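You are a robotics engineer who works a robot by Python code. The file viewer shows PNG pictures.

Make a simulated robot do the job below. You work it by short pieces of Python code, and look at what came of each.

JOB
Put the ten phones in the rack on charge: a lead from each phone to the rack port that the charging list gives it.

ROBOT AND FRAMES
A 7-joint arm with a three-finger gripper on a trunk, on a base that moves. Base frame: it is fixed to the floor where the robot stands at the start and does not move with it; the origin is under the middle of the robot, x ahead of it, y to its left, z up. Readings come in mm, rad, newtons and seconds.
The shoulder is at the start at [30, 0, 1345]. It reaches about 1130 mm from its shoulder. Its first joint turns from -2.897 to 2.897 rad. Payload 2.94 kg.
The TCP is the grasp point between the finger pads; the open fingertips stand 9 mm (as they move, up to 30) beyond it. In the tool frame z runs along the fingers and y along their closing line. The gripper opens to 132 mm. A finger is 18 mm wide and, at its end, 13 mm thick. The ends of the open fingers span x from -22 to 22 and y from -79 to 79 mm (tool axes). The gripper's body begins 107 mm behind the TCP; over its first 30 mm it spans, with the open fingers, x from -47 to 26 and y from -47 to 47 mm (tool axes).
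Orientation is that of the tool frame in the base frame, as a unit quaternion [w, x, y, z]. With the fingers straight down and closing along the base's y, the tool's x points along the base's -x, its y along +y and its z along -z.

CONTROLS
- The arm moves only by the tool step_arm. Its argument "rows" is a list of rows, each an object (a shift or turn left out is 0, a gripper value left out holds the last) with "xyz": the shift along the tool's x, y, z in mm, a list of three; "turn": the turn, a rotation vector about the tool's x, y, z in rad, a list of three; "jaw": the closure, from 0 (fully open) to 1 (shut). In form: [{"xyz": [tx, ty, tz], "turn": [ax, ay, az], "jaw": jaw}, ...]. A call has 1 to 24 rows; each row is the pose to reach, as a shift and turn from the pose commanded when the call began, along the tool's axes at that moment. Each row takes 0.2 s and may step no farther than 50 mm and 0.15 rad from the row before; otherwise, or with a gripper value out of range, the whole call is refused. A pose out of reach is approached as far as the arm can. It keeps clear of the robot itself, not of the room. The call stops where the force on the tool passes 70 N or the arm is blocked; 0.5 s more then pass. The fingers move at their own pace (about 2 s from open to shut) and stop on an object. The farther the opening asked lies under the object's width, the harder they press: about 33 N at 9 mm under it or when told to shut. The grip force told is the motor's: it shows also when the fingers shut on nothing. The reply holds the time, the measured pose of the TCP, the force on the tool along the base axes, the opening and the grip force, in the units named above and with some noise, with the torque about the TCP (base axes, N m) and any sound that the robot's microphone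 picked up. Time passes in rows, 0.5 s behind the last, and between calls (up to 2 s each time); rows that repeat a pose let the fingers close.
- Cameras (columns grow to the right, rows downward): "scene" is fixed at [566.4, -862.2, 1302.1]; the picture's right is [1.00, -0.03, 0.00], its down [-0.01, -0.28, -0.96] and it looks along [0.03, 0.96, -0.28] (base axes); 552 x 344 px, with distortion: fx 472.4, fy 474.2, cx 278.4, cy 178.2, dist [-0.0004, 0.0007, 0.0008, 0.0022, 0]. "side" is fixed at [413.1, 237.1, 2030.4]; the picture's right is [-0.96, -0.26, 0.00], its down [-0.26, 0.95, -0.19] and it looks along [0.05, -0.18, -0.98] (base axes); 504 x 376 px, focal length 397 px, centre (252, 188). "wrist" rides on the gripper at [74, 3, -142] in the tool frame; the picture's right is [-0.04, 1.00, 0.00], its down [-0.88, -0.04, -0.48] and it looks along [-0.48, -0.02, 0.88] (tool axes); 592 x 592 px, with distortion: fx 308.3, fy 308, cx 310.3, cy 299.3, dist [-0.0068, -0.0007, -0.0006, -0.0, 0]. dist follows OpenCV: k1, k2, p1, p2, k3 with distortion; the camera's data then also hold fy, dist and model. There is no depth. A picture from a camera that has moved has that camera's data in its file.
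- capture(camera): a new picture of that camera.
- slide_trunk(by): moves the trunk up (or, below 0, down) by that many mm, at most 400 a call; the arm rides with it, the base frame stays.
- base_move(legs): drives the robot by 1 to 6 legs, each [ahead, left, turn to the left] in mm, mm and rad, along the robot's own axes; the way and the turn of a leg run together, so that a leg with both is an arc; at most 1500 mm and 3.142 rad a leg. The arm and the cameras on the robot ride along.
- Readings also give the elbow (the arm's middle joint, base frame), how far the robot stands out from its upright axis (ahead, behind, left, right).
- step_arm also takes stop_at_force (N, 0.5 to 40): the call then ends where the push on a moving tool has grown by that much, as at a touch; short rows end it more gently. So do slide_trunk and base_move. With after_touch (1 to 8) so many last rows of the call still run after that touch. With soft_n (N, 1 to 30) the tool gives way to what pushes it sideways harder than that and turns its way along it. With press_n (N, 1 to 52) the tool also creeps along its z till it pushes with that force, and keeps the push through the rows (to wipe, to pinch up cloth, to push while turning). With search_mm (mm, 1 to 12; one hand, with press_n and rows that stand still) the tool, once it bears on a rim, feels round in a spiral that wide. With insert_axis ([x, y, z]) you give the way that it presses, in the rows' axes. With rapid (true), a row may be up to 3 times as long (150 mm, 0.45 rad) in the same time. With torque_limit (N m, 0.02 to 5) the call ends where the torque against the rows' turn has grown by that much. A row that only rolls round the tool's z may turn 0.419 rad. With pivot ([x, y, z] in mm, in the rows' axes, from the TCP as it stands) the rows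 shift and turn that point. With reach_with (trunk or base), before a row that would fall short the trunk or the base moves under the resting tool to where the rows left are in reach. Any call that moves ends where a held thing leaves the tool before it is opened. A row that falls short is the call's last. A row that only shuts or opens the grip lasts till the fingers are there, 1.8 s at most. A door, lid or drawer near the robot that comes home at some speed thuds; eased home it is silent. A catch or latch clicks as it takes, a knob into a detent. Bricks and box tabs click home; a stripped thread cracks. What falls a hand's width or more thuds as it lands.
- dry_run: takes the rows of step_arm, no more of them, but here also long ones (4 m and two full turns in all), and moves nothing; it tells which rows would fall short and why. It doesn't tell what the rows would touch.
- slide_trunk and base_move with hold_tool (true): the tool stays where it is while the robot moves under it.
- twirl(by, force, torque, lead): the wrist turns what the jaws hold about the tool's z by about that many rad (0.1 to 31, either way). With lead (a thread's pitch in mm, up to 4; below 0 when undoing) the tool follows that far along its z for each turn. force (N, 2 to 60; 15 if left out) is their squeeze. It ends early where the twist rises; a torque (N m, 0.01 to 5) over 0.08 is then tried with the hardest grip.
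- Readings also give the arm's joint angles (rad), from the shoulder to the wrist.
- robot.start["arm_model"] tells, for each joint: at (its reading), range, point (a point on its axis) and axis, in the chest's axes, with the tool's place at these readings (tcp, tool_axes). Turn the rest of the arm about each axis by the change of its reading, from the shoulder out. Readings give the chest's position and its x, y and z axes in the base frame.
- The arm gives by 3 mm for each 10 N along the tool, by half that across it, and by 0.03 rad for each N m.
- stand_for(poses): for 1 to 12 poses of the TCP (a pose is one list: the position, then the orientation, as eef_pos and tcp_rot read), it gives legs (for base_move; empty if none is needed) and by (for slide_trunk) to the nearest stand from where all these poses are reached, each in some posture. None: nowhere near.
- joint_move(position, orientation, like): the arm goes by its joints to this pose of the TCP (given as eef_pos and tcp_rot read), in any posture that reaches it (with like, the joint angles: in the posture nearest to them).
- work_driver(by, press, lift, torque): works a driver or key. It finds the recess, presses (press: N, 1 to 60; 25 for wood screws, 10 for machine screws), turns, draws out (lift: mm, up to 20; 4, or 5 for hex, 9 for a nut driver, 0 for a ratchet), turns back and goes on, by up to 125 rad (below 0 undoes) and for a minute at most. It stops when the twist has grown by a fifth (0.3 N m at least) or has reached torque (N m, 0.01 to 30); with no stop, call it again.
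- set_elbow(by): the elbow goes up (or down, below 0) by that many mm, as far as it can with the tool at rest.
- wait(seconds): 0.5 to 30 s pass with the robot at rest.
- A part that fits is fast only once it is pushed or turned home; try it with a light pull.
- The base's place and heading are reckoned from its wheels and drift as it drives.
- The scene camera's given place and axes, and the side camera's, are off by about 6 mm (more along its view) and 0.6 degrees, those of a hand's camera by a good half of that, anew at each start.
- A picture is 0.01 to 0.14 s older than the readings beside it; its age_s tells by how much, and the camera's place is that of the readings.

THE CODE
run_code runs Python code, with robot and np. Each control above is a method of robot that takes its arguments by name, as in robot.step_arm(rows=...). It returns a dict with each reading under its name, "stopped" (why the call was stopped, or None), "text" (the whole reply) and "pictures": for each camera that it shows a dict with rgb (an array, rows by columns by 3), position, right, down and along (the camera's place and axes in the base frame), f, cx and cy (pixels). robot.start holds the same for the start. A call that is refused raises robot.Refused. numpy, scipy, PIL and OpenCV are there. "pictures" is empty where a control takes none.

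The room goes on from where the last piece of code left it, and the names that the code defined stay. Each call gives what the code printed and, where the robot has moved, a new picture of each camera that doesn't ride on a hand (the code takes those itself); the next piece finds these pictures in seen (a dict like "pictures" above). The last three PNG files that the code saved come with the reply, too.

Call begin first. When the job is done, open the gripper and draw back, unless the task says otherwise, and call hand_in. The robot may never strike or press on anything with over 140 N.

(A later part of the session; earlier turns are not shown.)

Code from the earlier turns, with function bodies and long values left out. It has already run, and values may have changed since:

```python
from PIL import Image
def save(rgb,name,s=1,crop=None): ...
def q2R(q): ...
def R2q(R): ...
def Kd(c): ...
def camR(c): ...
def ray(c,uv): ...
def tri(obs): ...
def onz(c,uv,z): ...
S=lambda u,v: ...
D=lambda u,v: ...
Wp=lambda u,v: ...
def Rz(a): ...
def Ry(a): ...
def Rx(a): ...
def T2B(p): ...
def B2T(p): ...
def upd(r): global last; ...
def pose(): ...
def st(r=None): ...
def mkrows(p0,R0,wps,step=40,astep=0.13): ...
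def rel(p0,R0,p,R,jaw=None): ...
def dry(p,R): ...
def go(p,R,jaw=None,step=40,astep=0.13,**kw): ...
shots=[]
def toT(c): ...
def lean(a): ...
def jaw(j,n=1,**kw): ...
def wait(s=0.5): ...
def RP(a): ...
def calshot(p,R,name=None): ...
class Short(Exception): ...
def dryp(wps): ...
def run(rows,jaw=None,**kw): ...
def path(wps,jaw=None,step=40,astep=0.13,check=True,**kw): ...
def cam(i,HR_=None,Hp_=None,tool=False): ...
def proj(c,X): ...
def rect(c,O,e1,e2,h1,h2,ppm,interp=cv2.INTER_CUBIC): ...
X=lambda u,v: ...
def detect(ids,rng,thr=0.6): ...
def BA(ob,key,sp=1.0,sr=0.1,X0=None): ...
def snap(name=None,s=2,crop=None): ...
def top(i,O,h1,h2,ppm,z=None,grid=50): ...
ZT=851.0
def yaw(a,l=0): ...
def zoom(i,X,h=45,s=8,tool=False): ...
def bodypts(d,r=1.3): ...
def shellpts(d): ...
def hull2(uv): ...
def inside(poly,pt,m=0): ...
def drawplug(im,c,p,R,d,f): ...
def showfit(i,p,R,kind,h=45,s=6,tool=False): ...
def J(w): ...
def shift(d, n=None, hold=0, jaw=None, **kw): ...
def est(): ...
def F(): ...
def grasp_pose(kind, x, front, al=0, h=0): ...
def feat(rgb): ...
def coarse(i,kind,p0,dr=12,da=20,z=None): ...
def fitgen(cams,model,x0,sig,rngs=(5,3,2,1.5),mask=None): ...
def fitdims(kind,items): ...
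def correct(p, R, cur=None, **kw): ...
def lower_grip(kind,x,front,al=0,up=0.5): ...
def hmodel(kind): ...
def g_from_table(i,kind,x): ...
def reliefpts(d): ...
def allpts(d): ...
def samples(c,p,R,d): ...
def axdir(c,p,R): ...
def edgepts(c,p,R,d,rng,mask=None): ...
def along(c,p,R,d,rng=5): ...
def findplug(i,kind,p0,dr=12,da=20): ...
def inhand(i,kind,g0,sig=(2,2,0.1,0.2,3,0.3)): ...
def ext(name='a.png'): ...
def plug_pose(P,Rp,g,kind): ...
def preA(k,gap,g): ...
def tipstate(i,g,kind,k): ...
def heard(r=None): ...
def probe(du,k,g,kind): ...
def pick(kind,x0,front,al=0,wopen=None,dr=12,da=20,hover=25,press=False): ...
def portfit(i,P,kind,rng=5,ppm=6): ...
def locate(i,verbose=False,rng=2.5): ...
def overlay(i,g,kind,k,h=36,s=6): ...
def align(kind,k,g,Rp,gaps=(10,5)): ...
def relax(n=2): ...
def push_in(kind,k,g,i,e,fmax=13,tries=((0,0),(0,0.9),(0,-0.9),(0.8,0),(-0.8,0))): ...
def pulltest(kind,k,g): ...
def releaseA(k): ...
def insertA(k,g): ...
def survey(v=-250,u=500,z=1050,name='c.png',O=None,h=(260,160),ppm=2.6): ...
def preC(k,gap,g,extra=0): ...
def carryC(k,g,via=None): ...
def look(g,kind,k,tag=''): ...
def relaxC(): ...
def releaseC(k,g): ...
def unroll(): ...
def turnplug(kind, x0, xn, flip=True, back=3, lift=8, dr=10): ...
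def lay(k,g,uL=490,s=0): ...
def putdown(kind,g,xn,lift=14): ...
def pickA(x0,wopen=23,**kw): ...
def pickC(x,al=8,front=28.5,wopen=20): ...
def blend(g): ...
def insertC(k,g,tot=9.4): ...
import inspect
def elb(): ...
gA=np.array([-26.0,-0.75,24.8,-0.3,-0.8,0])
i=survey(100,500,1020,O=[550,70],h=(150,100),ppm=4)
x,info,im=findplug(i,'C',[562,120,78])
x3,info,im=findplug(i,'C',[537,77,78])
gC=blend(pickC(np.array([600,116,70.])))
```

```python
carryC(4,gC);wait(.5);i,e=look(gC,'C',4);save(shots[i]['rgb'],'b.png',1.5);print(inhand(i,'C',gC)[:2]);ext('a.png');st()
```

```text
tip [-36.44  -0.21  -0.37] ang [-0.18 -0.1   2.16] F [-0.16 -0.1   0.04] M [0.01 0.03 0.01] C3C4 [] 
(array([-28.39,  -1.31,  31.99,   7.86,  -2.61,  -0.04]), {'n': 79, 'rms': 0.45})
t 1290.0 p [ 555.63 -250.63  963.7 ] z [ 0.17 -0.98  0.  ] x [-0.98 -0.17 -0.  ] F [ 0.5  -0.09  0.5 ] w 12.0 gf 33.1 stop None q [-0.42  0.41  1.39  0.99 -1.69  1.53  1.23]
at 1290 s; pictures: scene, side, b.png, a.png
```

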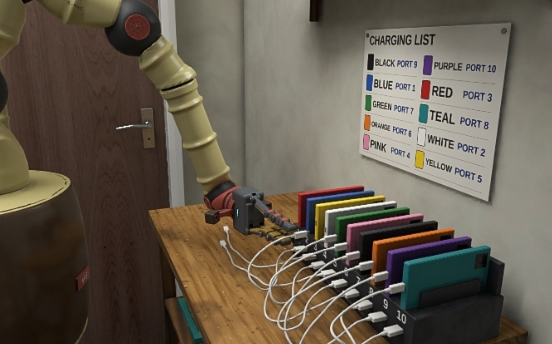

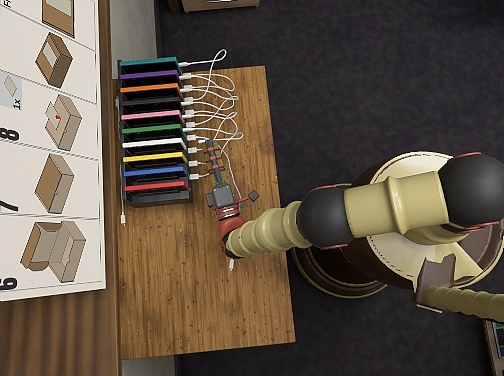

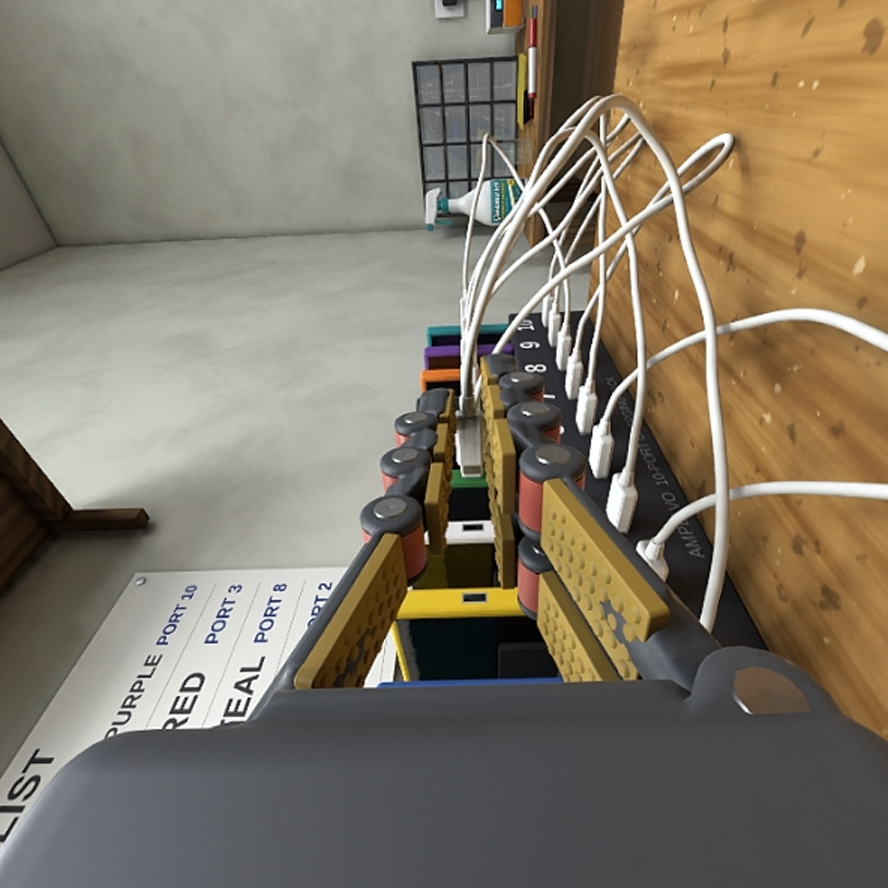

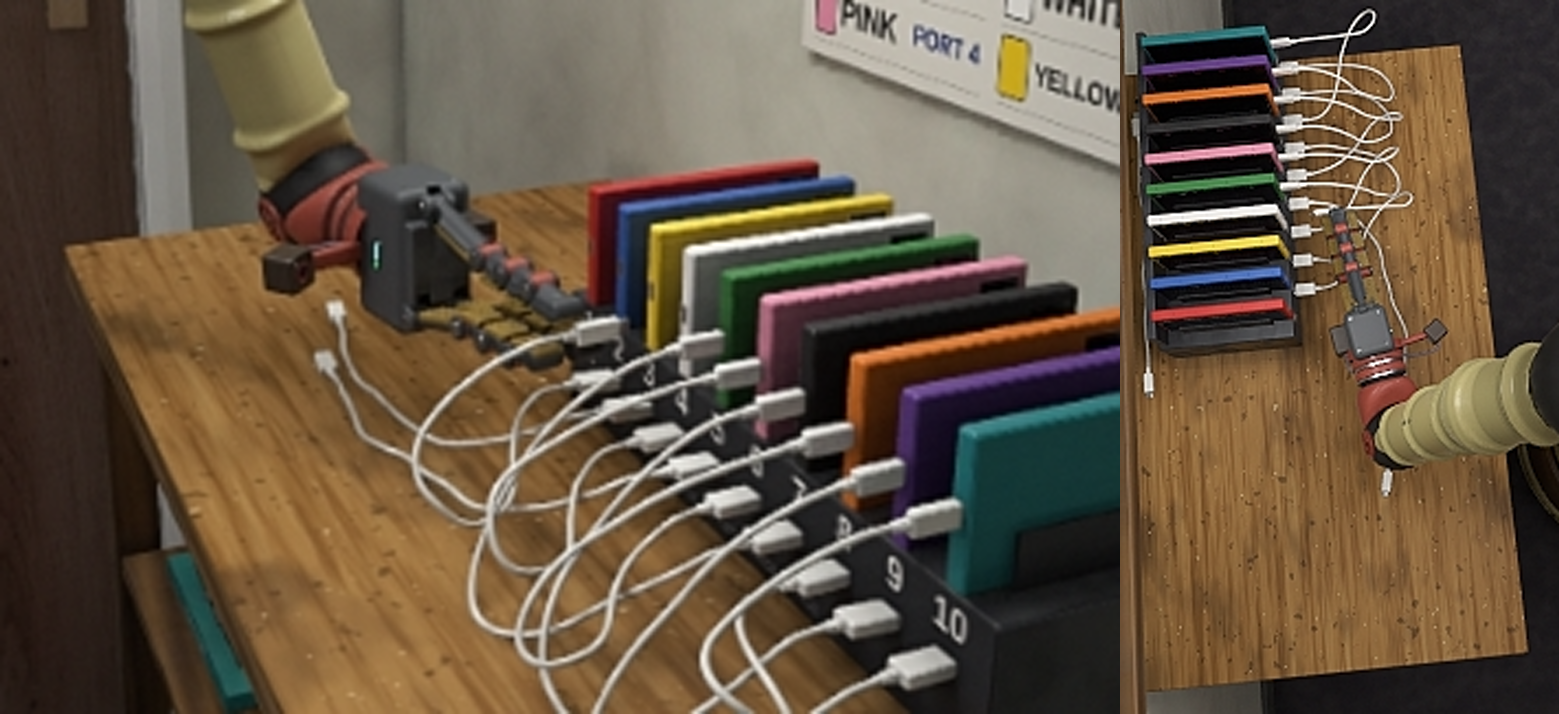

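```python
insertC(4,gC);st()
```

```text
start tip [-36.44  -0.21  -0.37] ang [-0.18 -0.1   2.16] F [-0.16 -0.1   0.04] M [0.01 0.03 0.01] C3C4 [] 
gap15 tip [-14.67  -0.55  -0.01] ang [0.14 0.01 1.5 ] F [-0.59 -0.42  0.7 ] M [-0.03  0.01  0.02] C2C3C4 [] 
gap6 tip [-6.    0.2   0.66] ang [-0.05 -0.02  1.4 ] F [-0.36  0.46  0.6 ] M [ 0.02  0.02 -0.02] C2C3C4 [] 
trim tip [-3.73 -0.67  0.48] ang [0.06 0.06 1.36] F [-0.34 -0.11 -0.25] M [-0.   -0.01  0.  ] C2C3C4 [] 
trim tip [-3.    0.19 -0.11] ang [0.04 0.04 1.32] F [ 0.22 -0.38 -0.29] M [ 0.01 -0.01 -0.02] C2C3C4 [] 
touch tip [ 1.46 -0.04 -0.66] ang [0.06 0.21 0.95] F [-0.78 -0.34 -0.2 ] M [ 0.03  0.02 -0.03] C2C3 [] STOP
push tip [ 6.9  -0.76 -0.17] ang [-0.01  0.2   0.66] F [-5.75  0.93  0.4 ] M [-0.    0.02 -0.15] C2C3 ['heard: snap'] 
home tip [ 6.94 -0.8  -0.22] ang [0.01 0.14 0.48] F [-9.28  1.51  1.09] M [-0.04  0.01 -0.2 ] C2C3 [] 
relaxed tip [ 6.45  0.28 -0.19] ang [-0.03  0.12  0.88] F [-1.55 -0.45  1.02] M [-0.07 -0.01 -0.06] C2C3 [] 
pull tip [ 6.45  0.31 -0.13] ang [-0.14  0.06  0.93] F [-1.26 -0.19  1.72] M [-0.08 -0.08 -0.04] C2C3 [] 
t 1314.2 p [ 520.68 -132.31 1069.1 ] z [ 0.01  0.   -1.  ] x [-1.   -0.   -0.01] F [-0.78 -0.34 -0.2 ] w 20.5 gf 0.0 stop None q [-0.12 -0.07  0.81  1.57  0.01  0.83 -0.25]
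at 1314 s; pictures: scene, side, a.png, b.png
```

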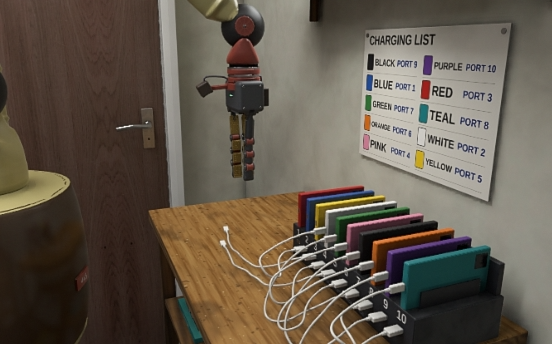

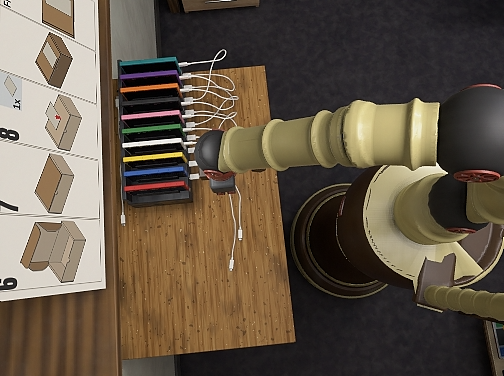

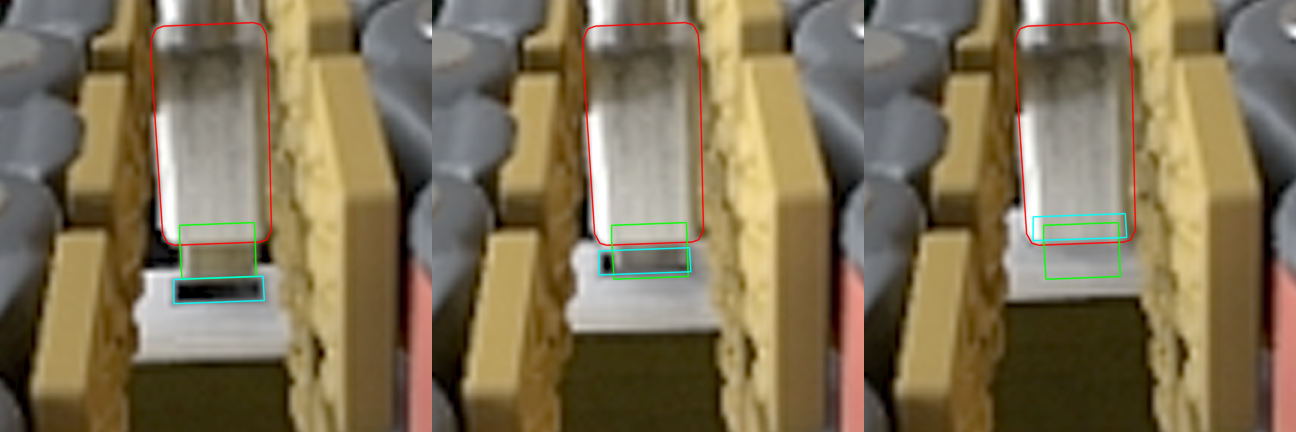

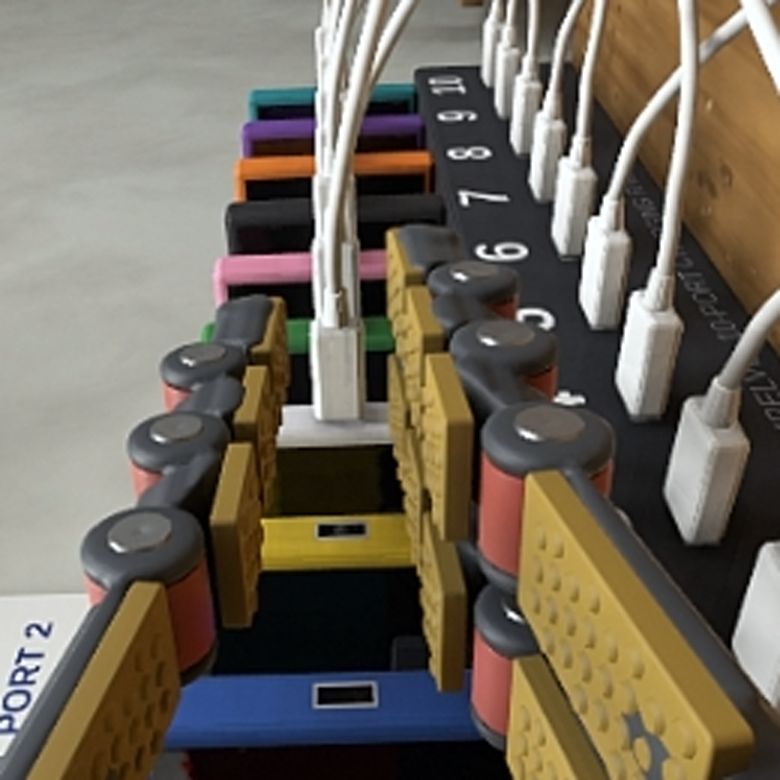

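```python
go([520,0,1020],yaw(40))
turnplug('C',x3,[610,66,68],flip=False)
go([560,20,1000],yaw(30))
i=survey(-50,490,1060,O=[530,-100],h=(260,160))
x5,info,im=findplug(i,'C',[502,-8,87]);print(x5,info)
```

```text
[536.43  77.01  78.24] {'n': 87, 'rms': 0.16, 'sc': 0.93}
h 0.4755216912129079
w 12.0
[501.75  -7.74  84.5 ] {'n': 50, 'rms': 0.24, 'sc': 0.75}
at 1337 s; pictures: scene, side, c.png
```

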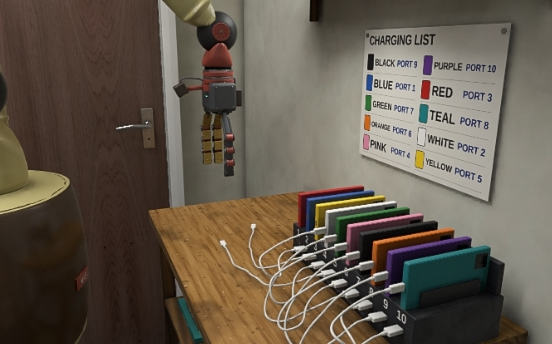

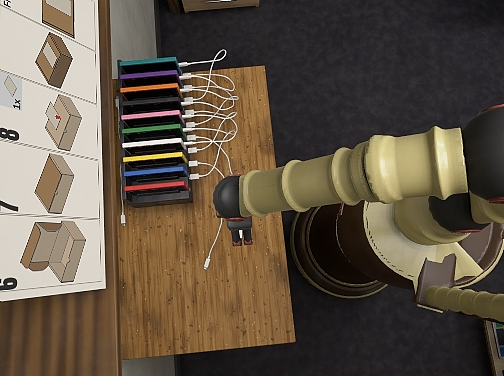

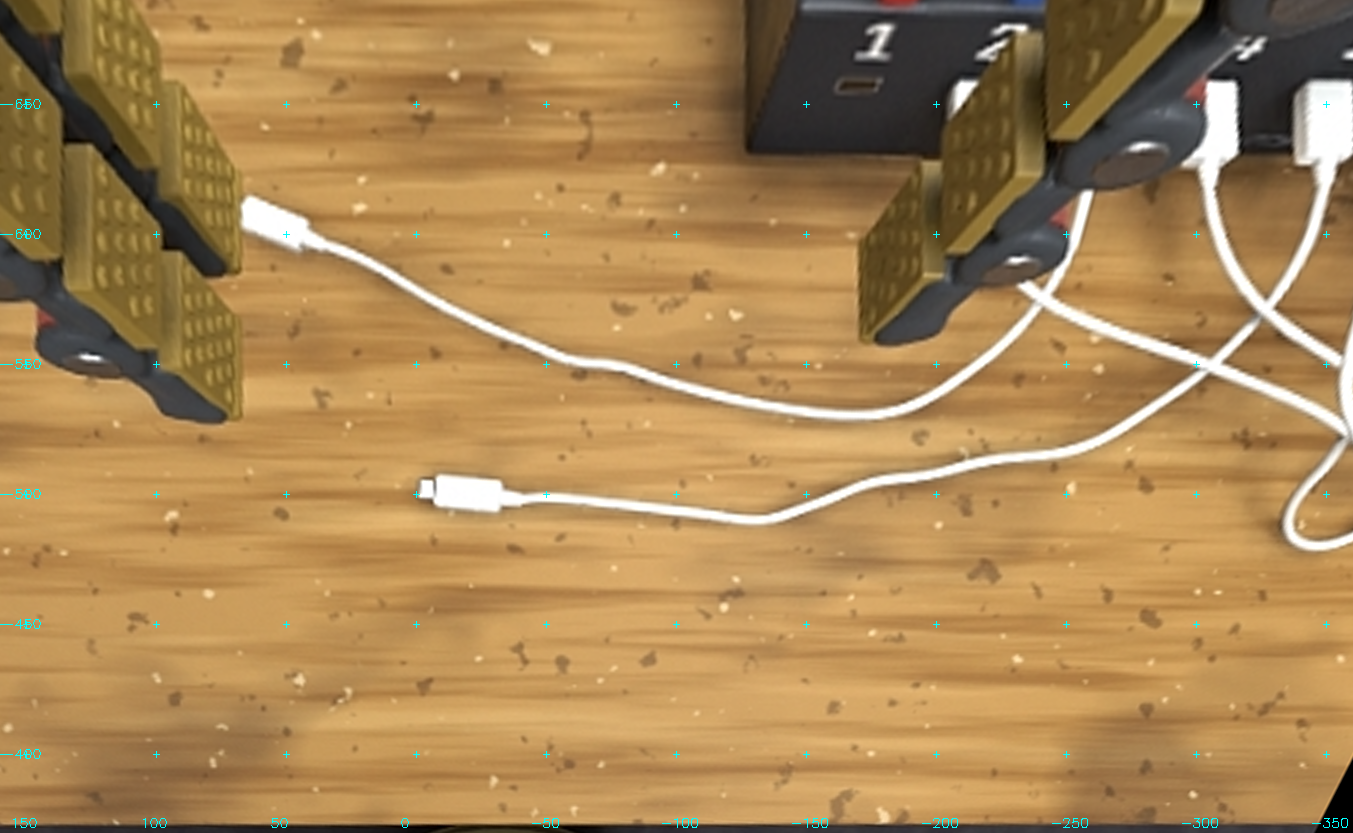

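```python
gC=blend(pickC(x5));print(gC);st()
Image.open('a.png').save('c.png')
carryC(3,gC);wait(.5);i,e=look(gC,'C',3);save(shots[i]['rgb'],'b.png',1.5);print(inhand(i,'C',gC)[:2]);ext('a.png');st()
```

```text
hover [502.07  -7.48  84.15] {'n': 70, 'rms': 0.15, 'sc': 0.89}
touch True h -0.0 F [-0.39 -0.17  1.  ] g0 [-29.65  -0.12  32.75   7.96   0.     0.  ] {'n': 83, 'rms': 0.17, 'sc': 0.89}
 trimmed [-0.33  1.48  0.  ] [-28.24  -0.28  31.98   8.     0.     0.  ] [ 0.23 -0.52 -0.5 ]
shut 12.0 [-28.74  -0.65  32.05   7.89  -0.37   0.06] {'n': 82, 'rms': 0.28} [-0.22  0.33  0.43]
lifted 12.0 [-28.7   -0.67  32.03   7.74  -0.47   0.14] {'n': 84, 'rms': 0.3}
[-28.39  -0.6   31.93   7.89   0.     0.  ]
t 1351.1 p [498.59 -37.61 893.3 ] z [ 0.02  0.14 -0.99] x [-0.1  -0.99 -0.14] F [ 0.57  0.1  -0.6 ] w 12.0 gf 33.2 stop None q [-0.23  0.09  1.03  1.54  0.3   0.5  -1.87]
 tip [-34.45   0.2   -1.33] ang [0.44 0.17 1.93] F [-0.4  -0.1  -0.03] M [-0.   -0.01  0.  ] C2C3 [] 
(array([-28.45,  -1.07,  31.94,   7.83,  -1.91,  -0.06]), {'n': 78, 'rms': 0.44})
t 1361.0 p [ 558.06 -208.48  961.5 ] z [ 0.17 -0.99 -0.01] x [-0.99 -0.17  0.  ] F [-0.14 -0.37 -1.4 ] w 12.0 gf 33.2 stop None q [-0.5   0.43  1.39  0.96 -1.6   1.55  1.22]
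at 1361 s; pictures: scene, side, c.png, b.png, a.png
```

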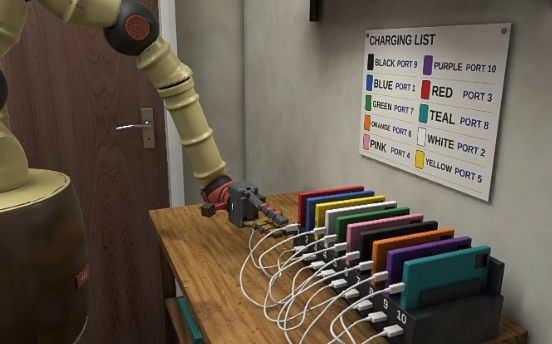

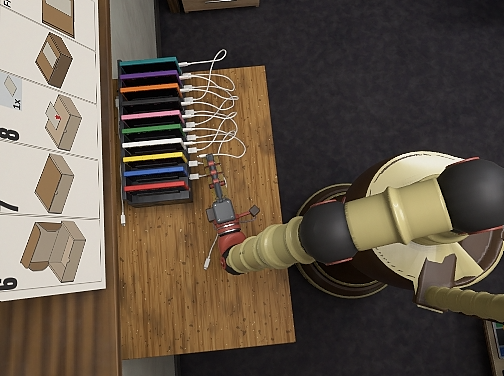

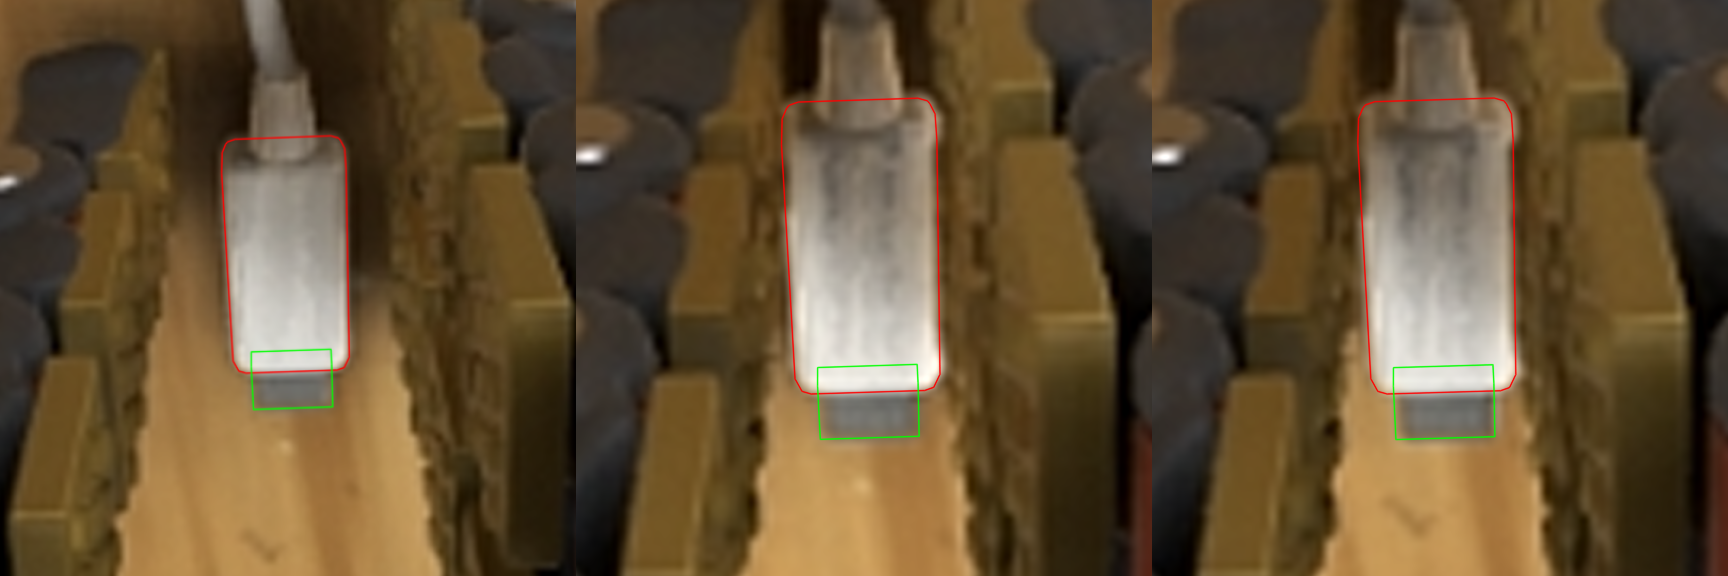

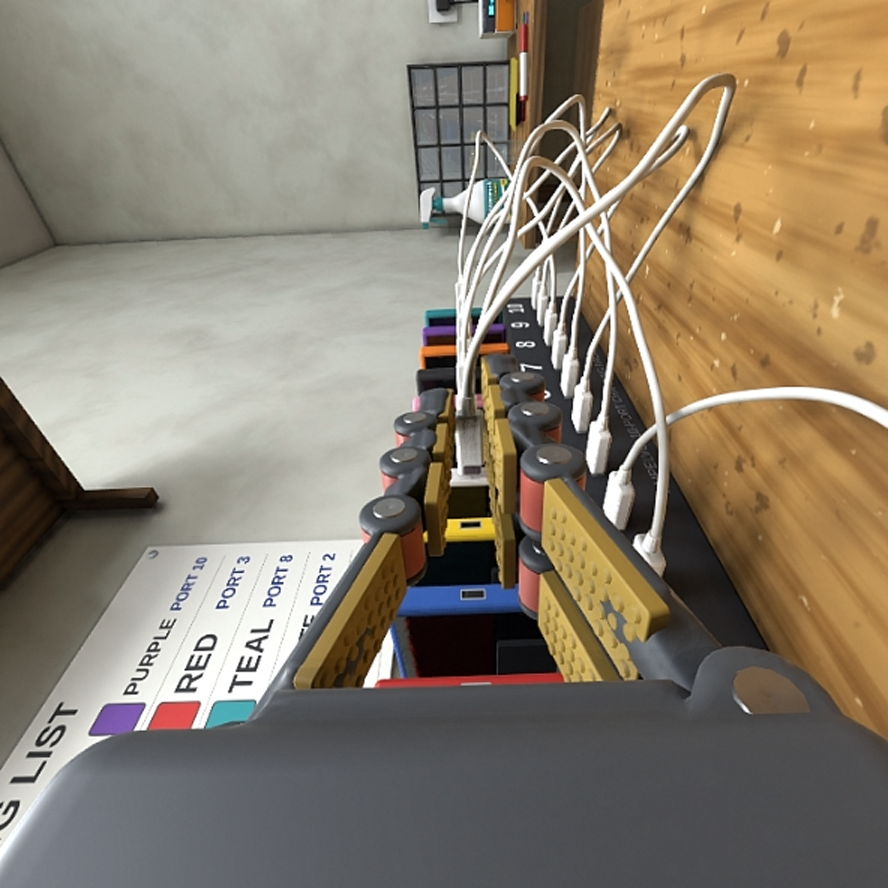

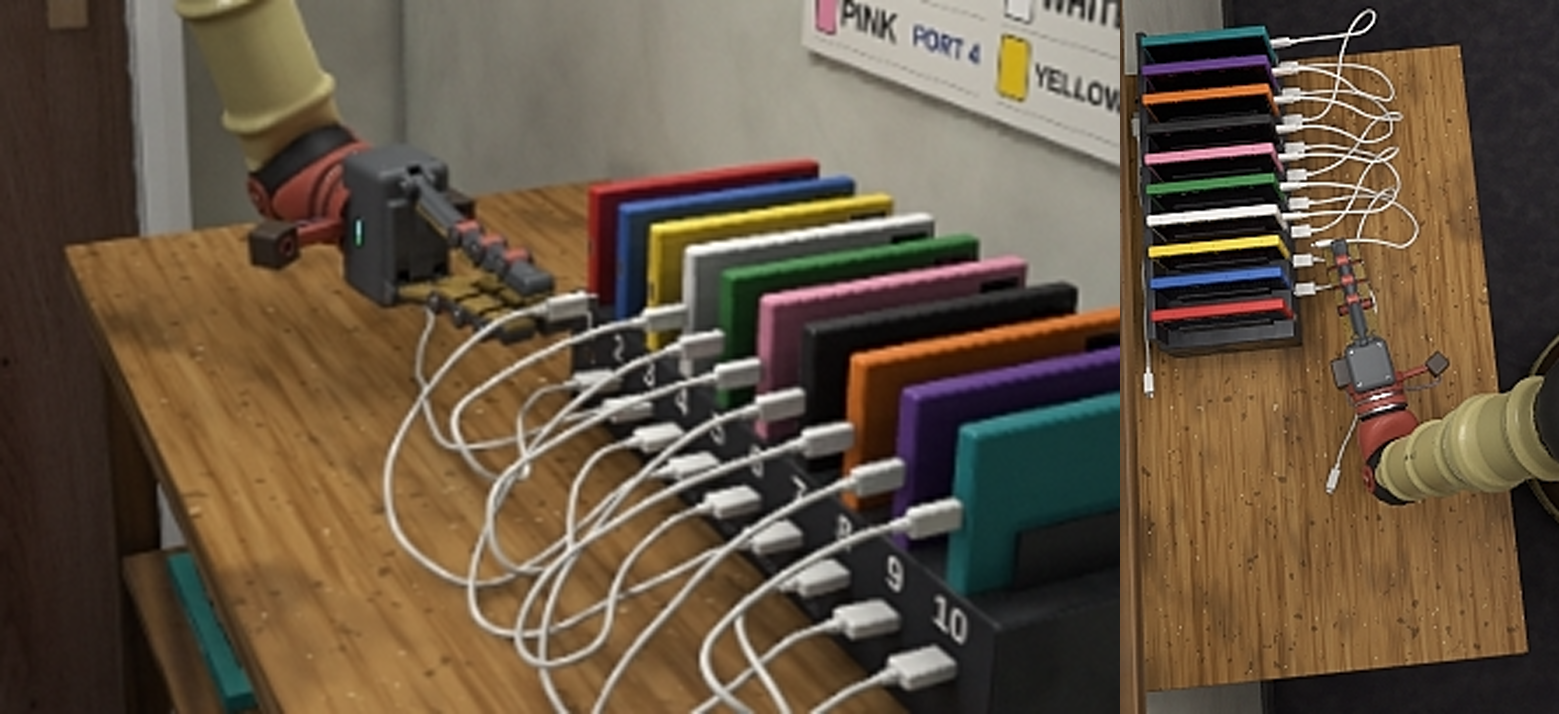

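```python
insertC(3,gC);st()
```

```text
start tip [-34.45   0.19  -1.33] ang [0.44 0.17 1.93] F [-0.4  -0.1  -0.03] M [-0.   -0.01  0.  ] C2C3 [] 
gap15 tip [-14.68  -0.65   0.78] ang [-0.23 -0.05  1.38] F [ 0.08 -0.35  0.3 ] M [-0.05 -0.05  0.01] C1C2C3 [] 
gap6 tip [-6.51  0.59  0.26] ang [-0.28 -0.03  1.45] F [0.5  0.45 0.3 ] M [-0.03 -0.02  0.03] C1C2C3 [] 
trim tip [-2.85  0.19  0.32] ang [-0.28 -0.05  1.43] F [0.09 0.21 0.23] M [ 0.    0.01 -0.01] C1C2 [] 
touch tip [ 2.81 -0.4  -0.  ] ang [-0.45  0.05  0.96] F [-0.63  0.03  0.4 ] M [ 0.06  0.03 -0.05] C1C2 [] STOP
push tip [ 6.86 -0.53 -0.21] ang [ 0.08 -0.    1.17] F [-7.03  1.21  1.5 ] M [-0.04 -0.04 -0.19] C1C2 ['heard: snap'] 
home tip [ 6.97 -0.52 -0.19] ang [0.04 0.   1.1 ] F [-8.53  0.81  1.43] M [-0.01 -0.04 -0.2 ] C1C2 [] 
relaxed tip [ 6.98 -0.51 -0.  ] ang [0.06 0.03 1.43] F [-0.98 -0.01 -0.74] M [0.03 0.04 0.  ] C1C2 [] 
pull tip [ 6.32 -0.03  0.13] ang [0.09 0.04 1.45] F [ 0.02  0.03 -0.93] M [ 0.05  0.05 -0.01] C1C2 [] 
t 1384.7 p [ 518.49  -91.6  1069.3 ] z [ 0.  0. -1.] x [-1.  0. -0.] F [-0.33 -0.3  -0.8 ] w 20.1 gf 0.0 stop None q [-0.2  -0.13  0.9   1.53  0.01  0.84 -0.17]
at 1385 s; pictures: scene, side, a.png, b.png
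```

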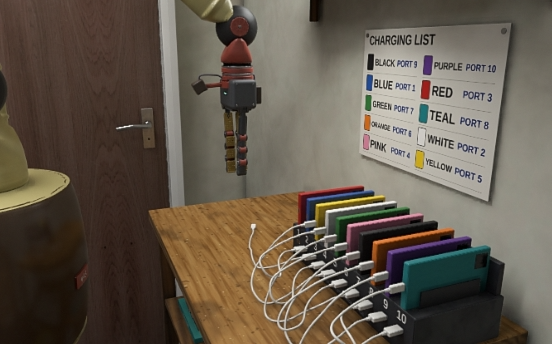

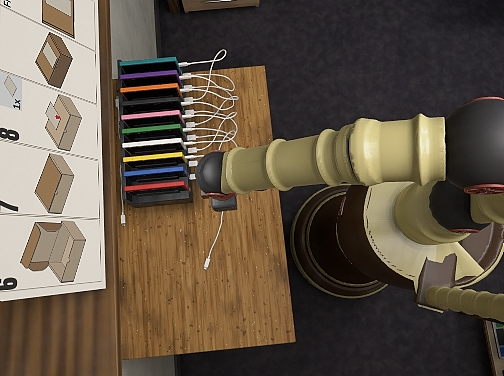

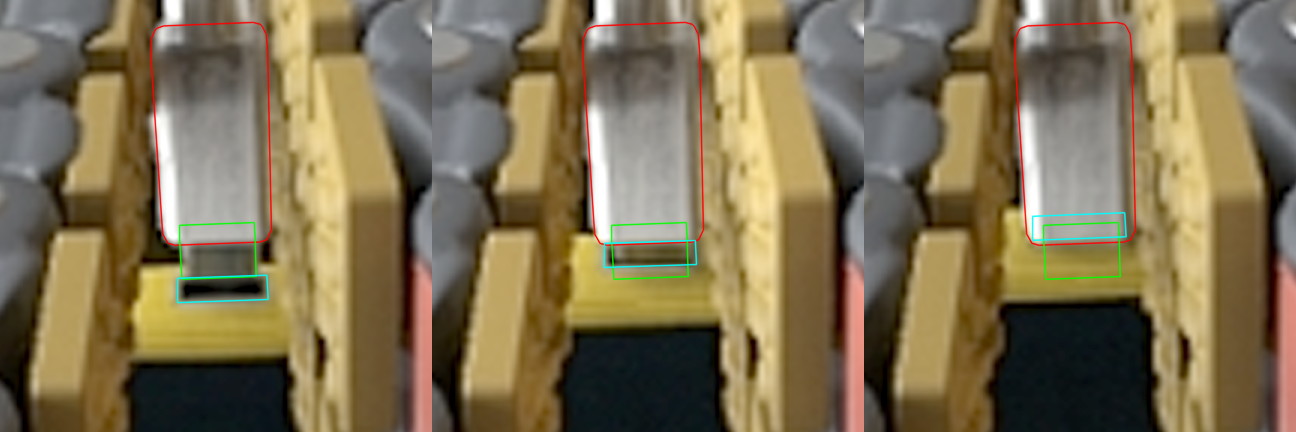

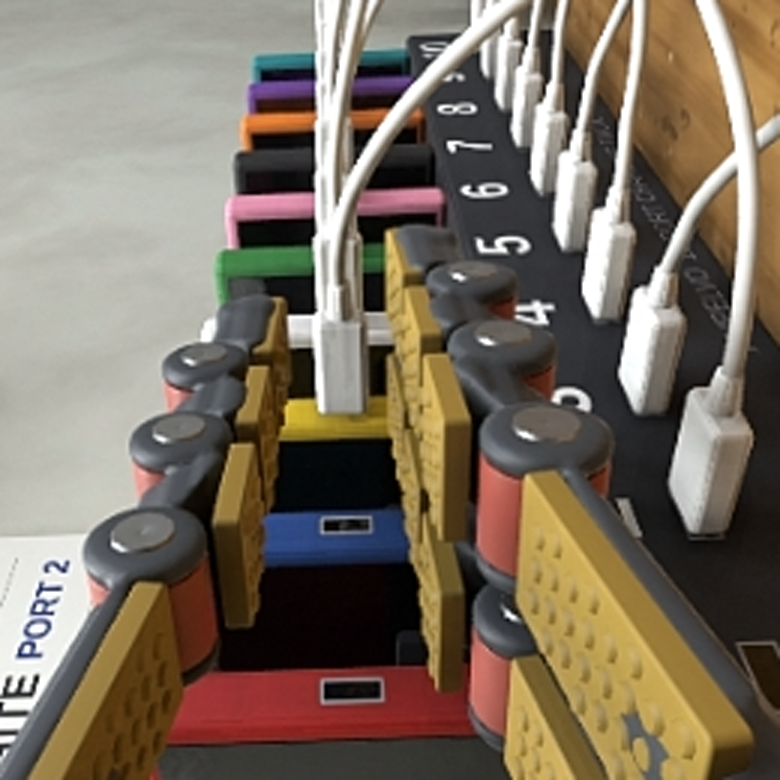

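```python
go([560,20,1020],yaw(40))
turnplug('C',[610,66,68],[470,58,100],flip=False,lift=12)
go([520,20,1010],yaw(30))
go([700,-20,1040],yaw(0),jaw=J(110));wait(.5);i=snap('b.png',1.5)
Image.fromarray(top(i,[720,-40],200,170,3)).save('c.png')
x,info,im=findplug(i,'C',[843,-86,90]);print(x,info,elb());Image.fromarray(im).save('a.png')
```

```text
[608.7   66.1   67.08] {'n': 87, 'rms': 0.19, 'sc': 0.94}
h -0.03513093977955961
w 12.0
[843.04 -86.34  90.23] {'n': 41, 'rms': 0.35, 'sc': 0.73} [ 324.08  -14.86 1505.4 ]
at 1411 s; pictures: scene, side, b.png, c.png, a.png
```

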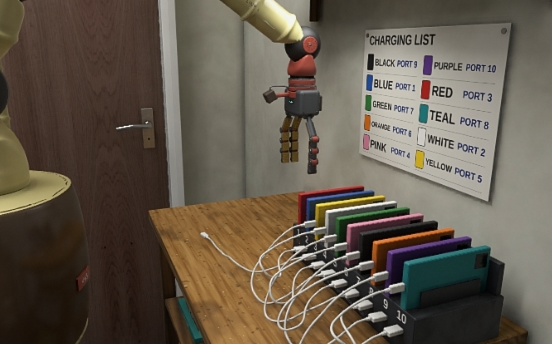

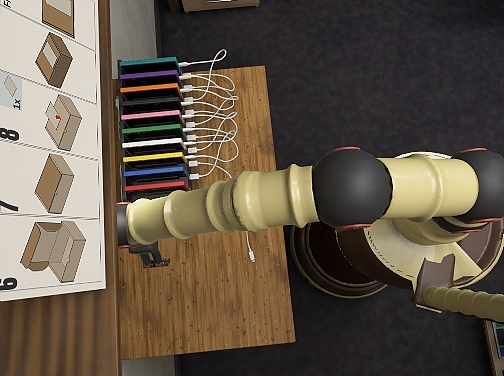

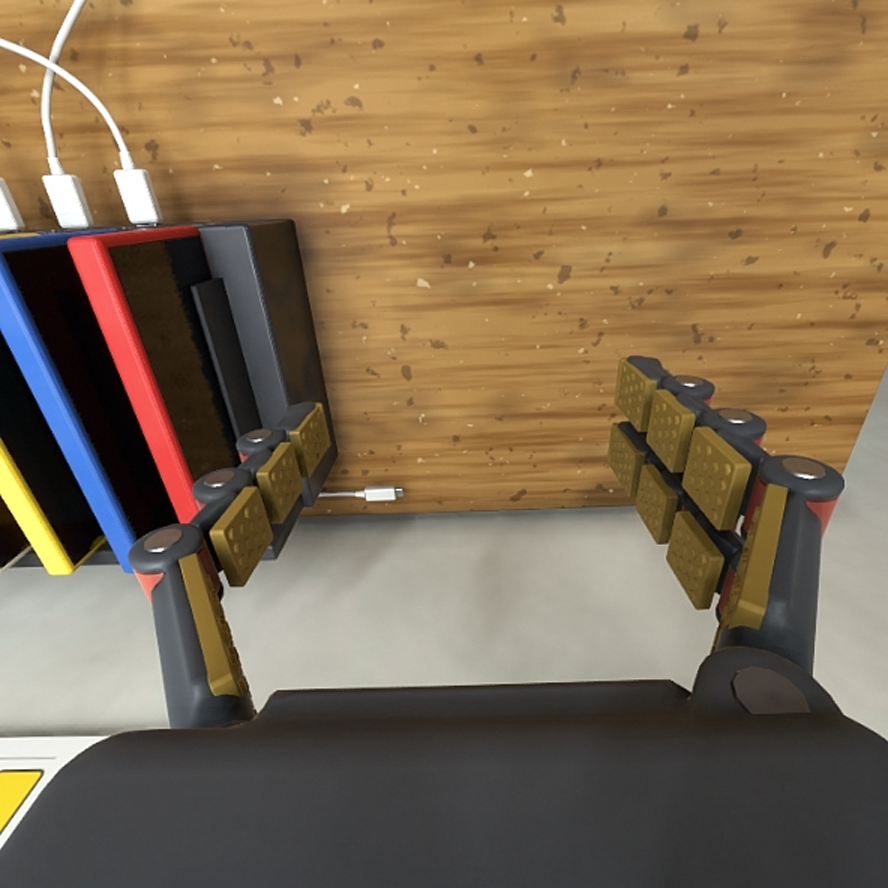

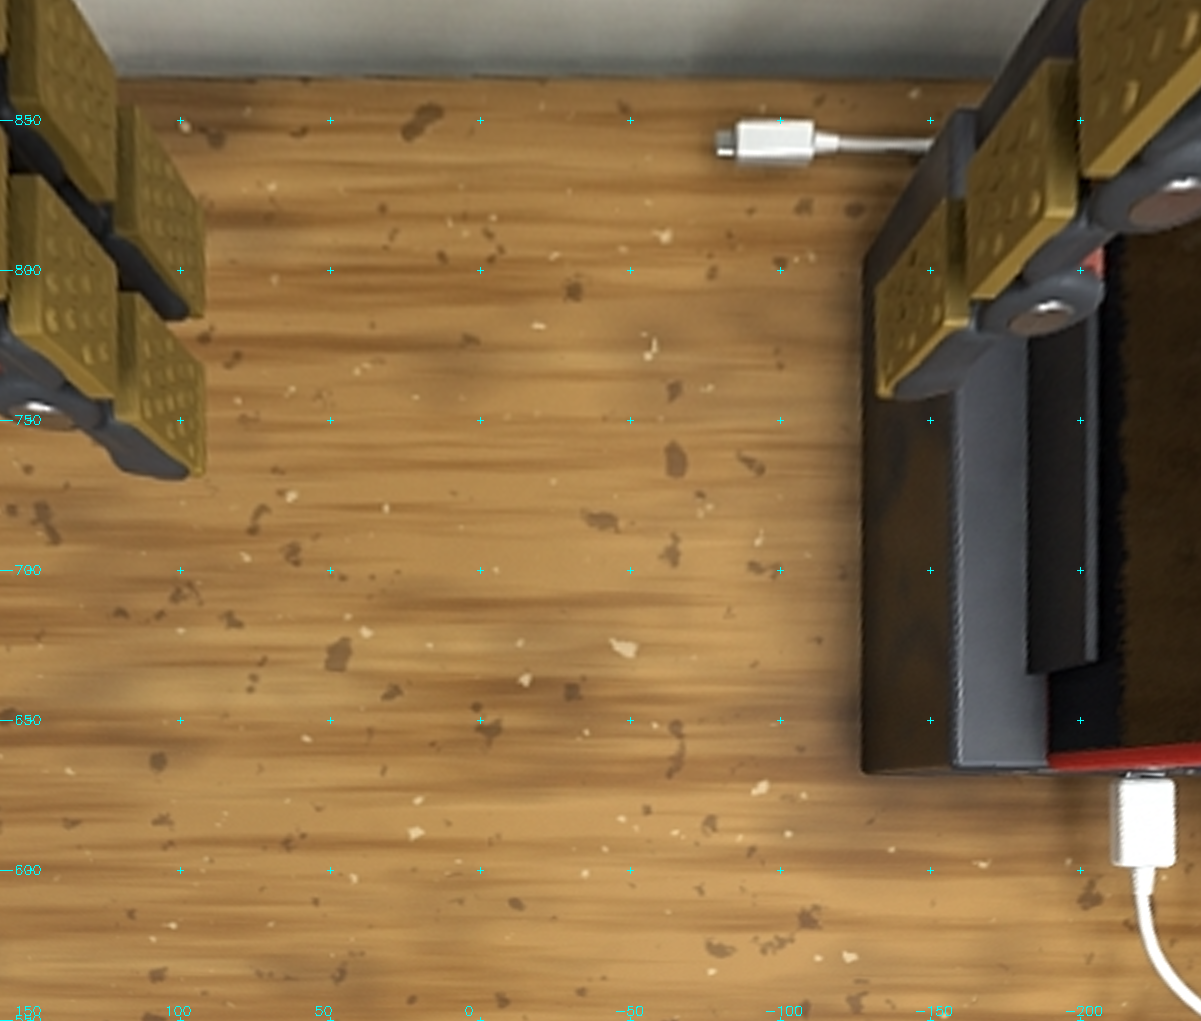

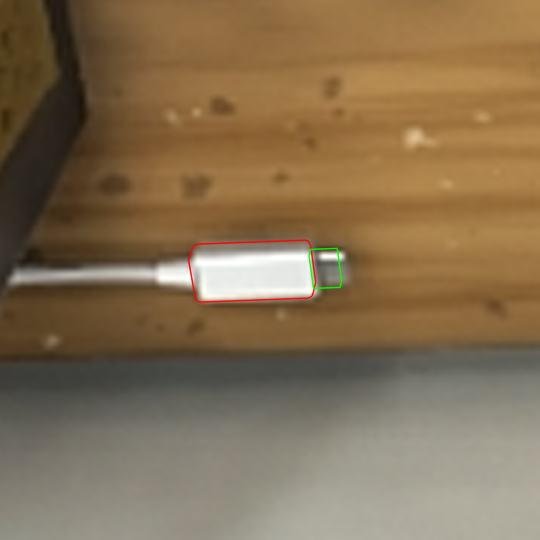

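```python
go([700,20,1000],yaw(-45),jaw=J(100),step=30)
go([730,-30,960],yaw(-90),step=20);wait(.5);st();print(elb())
i=snap('b.png',1.5);ext('a.png')
# finger outline of the single finger / two-finger side in the tool frame
c=cam(i,tool=True);print({k:(v if k!='rgb' else 0) for k,v in c.items() if k in('position','f','cx','cy')})
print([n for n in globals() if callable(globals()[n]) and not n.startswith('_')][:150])
```

```text
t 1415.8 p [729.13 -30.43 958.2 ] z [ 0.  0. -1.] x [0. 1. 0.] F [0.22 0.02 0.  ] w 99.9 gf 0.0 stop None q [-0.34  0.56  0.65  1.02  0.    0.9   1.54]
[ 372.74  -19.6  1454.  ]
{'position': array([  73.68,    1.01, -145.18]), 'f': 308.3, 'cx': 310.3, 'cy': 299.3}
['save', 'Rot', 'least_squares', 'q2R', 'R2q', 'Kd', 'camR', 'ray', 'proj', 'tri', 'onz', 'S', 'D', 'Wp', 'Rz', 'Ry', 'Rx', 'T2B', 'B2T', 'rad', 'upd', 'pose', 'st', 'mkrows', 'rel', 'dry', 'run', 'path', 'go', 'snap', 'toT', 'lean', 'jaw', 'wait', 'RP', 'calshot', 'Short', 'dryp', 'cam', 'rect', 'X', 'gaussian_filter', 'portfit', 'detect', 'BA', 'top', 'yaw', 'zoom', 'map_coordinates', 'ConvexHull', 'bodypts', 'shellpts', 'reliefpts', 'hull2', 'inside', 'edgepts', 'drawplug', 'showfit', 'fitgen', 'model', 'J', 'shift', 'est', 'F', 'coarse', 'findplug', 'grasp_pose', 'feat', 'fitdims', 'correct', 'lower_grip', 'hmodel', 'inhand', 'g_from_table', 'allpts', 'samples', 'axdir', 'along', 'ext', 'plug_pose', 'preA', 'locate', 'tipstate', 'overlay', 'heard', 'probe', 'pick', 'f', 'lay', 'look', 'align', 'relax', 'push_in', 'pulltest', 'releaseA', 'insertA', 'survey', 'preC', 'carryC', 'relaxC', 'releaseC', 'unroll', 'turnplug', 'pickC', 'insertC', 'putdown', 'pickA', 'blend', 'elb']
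at 1416 s; pictures: scene, side, b.png, a.png
```

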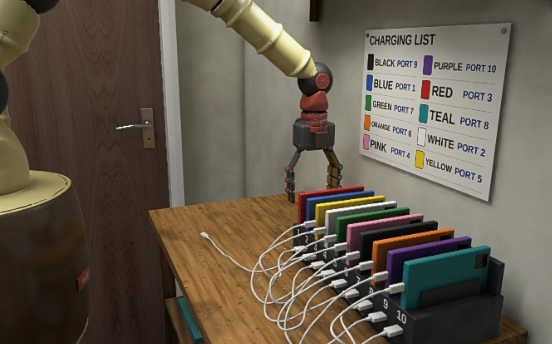

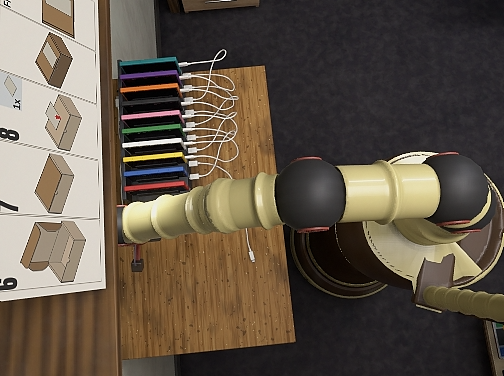

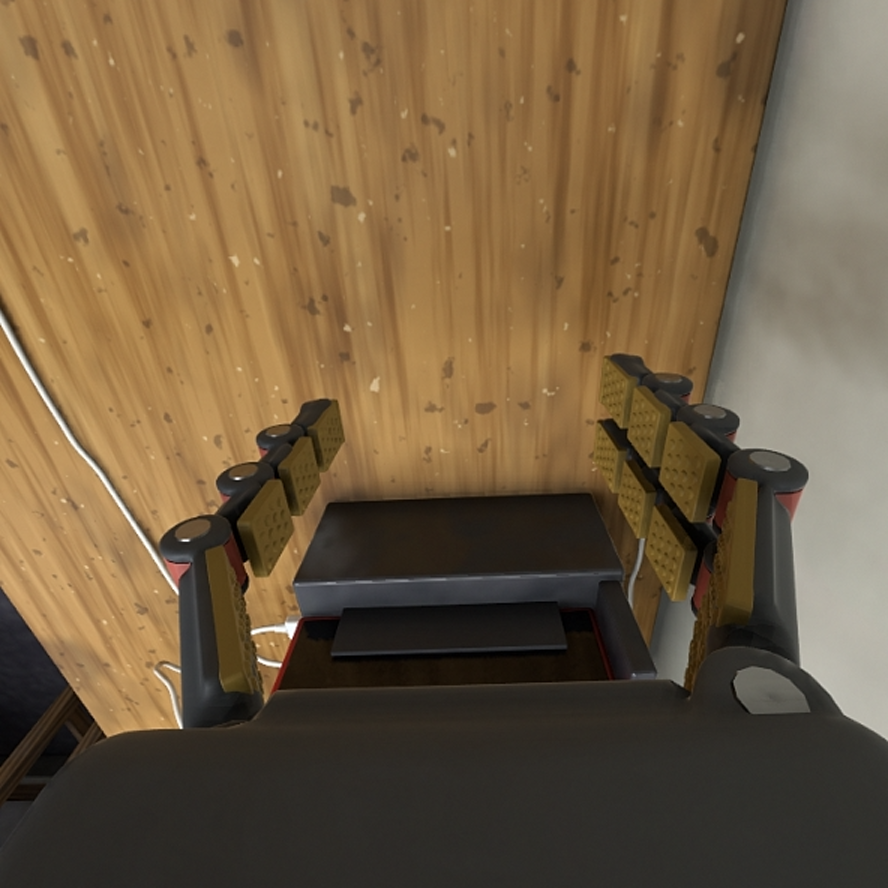

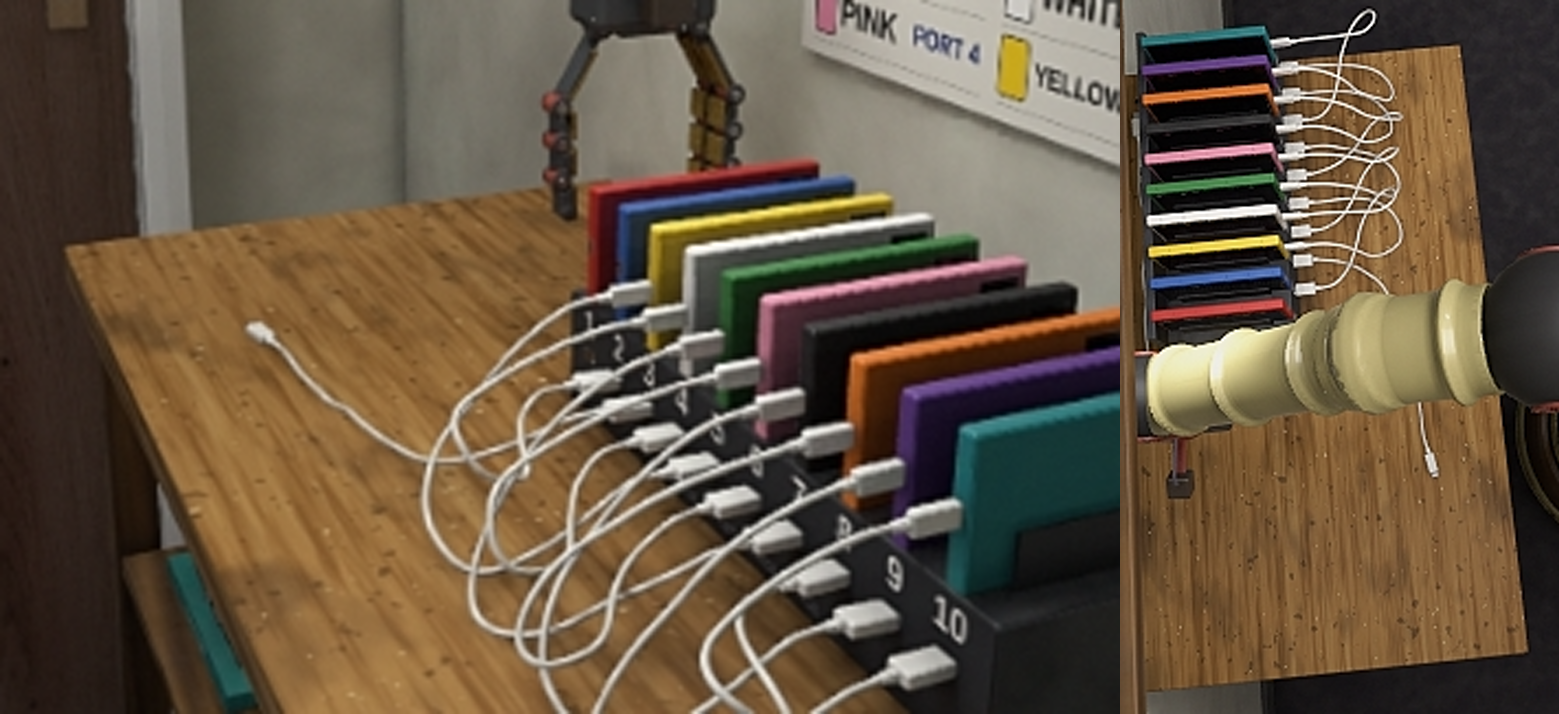

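```python
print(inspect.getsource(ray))
c=cam(i,tool=True)
for nm,px in dict(tipin=(607,356),tipout=(640,358),k1=(692,383),k2=(739,417),k3=(808,470),k3c=(769,460)).items():
    d=np.ravel(ray(c,(np.array(px)+.5)/1.5-.5));o=c['position'];s=(21.5-o[0])/d[0];print(nm,o+s*d)
for nm,px in dict(tipin=(333,399),tipout=(301,403),k1=(257,438),k2=(217,481),k3=(160,543)).items():
    d=np.ravel(ray(c,(np.array(px)+.5)/1.5-.5));o=c['position'];s=(9-o[0])/d[0];print(nm,o+s*d)
c=cam(i)
for px in [(788,0),(760,140),(730,290),(708,390)]:
    d=np.ravel(ray(c,(np.array(px)+.5)/1.5-.5));o=c['position'];s=(ZT-o[2])/d[2];print('edge',o+s*d)
```

```text
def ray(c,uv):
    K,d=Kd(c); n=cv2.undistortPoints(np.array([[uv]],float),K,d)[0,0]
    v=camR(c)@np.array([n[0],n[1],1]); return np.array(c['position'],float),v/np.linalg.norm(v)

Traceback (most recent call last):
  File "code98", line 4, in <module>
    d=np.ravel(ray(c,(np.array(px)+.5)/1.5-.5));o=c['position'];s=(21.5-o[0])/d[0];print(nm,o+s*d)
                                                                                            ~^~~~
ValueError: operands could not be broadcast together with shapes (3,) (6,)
at 1416 s; pictures: none, as the robot has not moved
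```

```python
def hit(c,px,ax,val,s=1.5):
    o,d=ray(c,(np.array(px)+.5)/s-.5);return o+d*(val-o[ax])/d[ax]
c=cam(i,tool=True)
for nm,px in dict(tipin=(607,356),tipout=(640,358),k1=(692,383),k2=(739,417),k3=(808,470),k3c=(769,460)).items(): print(nm,hit(c,px,0,21.5))
for nm,px in dict(tipin=(333,399),tipout=(301,403),k1=(257,438),k2=(217,481),k3=(160,543)).items(): print(nm,hit(c,px,0,9))
for px in [(788,0),(760,140),(730,290),(708,390)]: print('edge',hit(cam(i),px,2,ZT))
```

```text
tipin [21.5  50.88 18.88]
tipout [21.5  61.57 15.03]
k1 [ 21.5   68.66 -11.32]
k2 [ 21.5   69.85 -36.62]
k3 [ 21.5   70.29 -63.29]
k3c [ 21.5   64.87 -58.67]
tipin [  9.   -51.69  18.88]
tipout [  9.   -63.11  16.1 ]
k1 [  9.   -68.46 -12.47]
k2 [  9.   -69.24 -38.29]
k3 [  9.   -69.89 -64.21]
edge [867.87 110.53 851.  ]
edge [868.42  61.84 851.  ]
edge [869.44  -4.67 851.  ]
edge [869.27 -60.89 851.  ]
at 1416 s; pictures: none, as the robot has not moved
```

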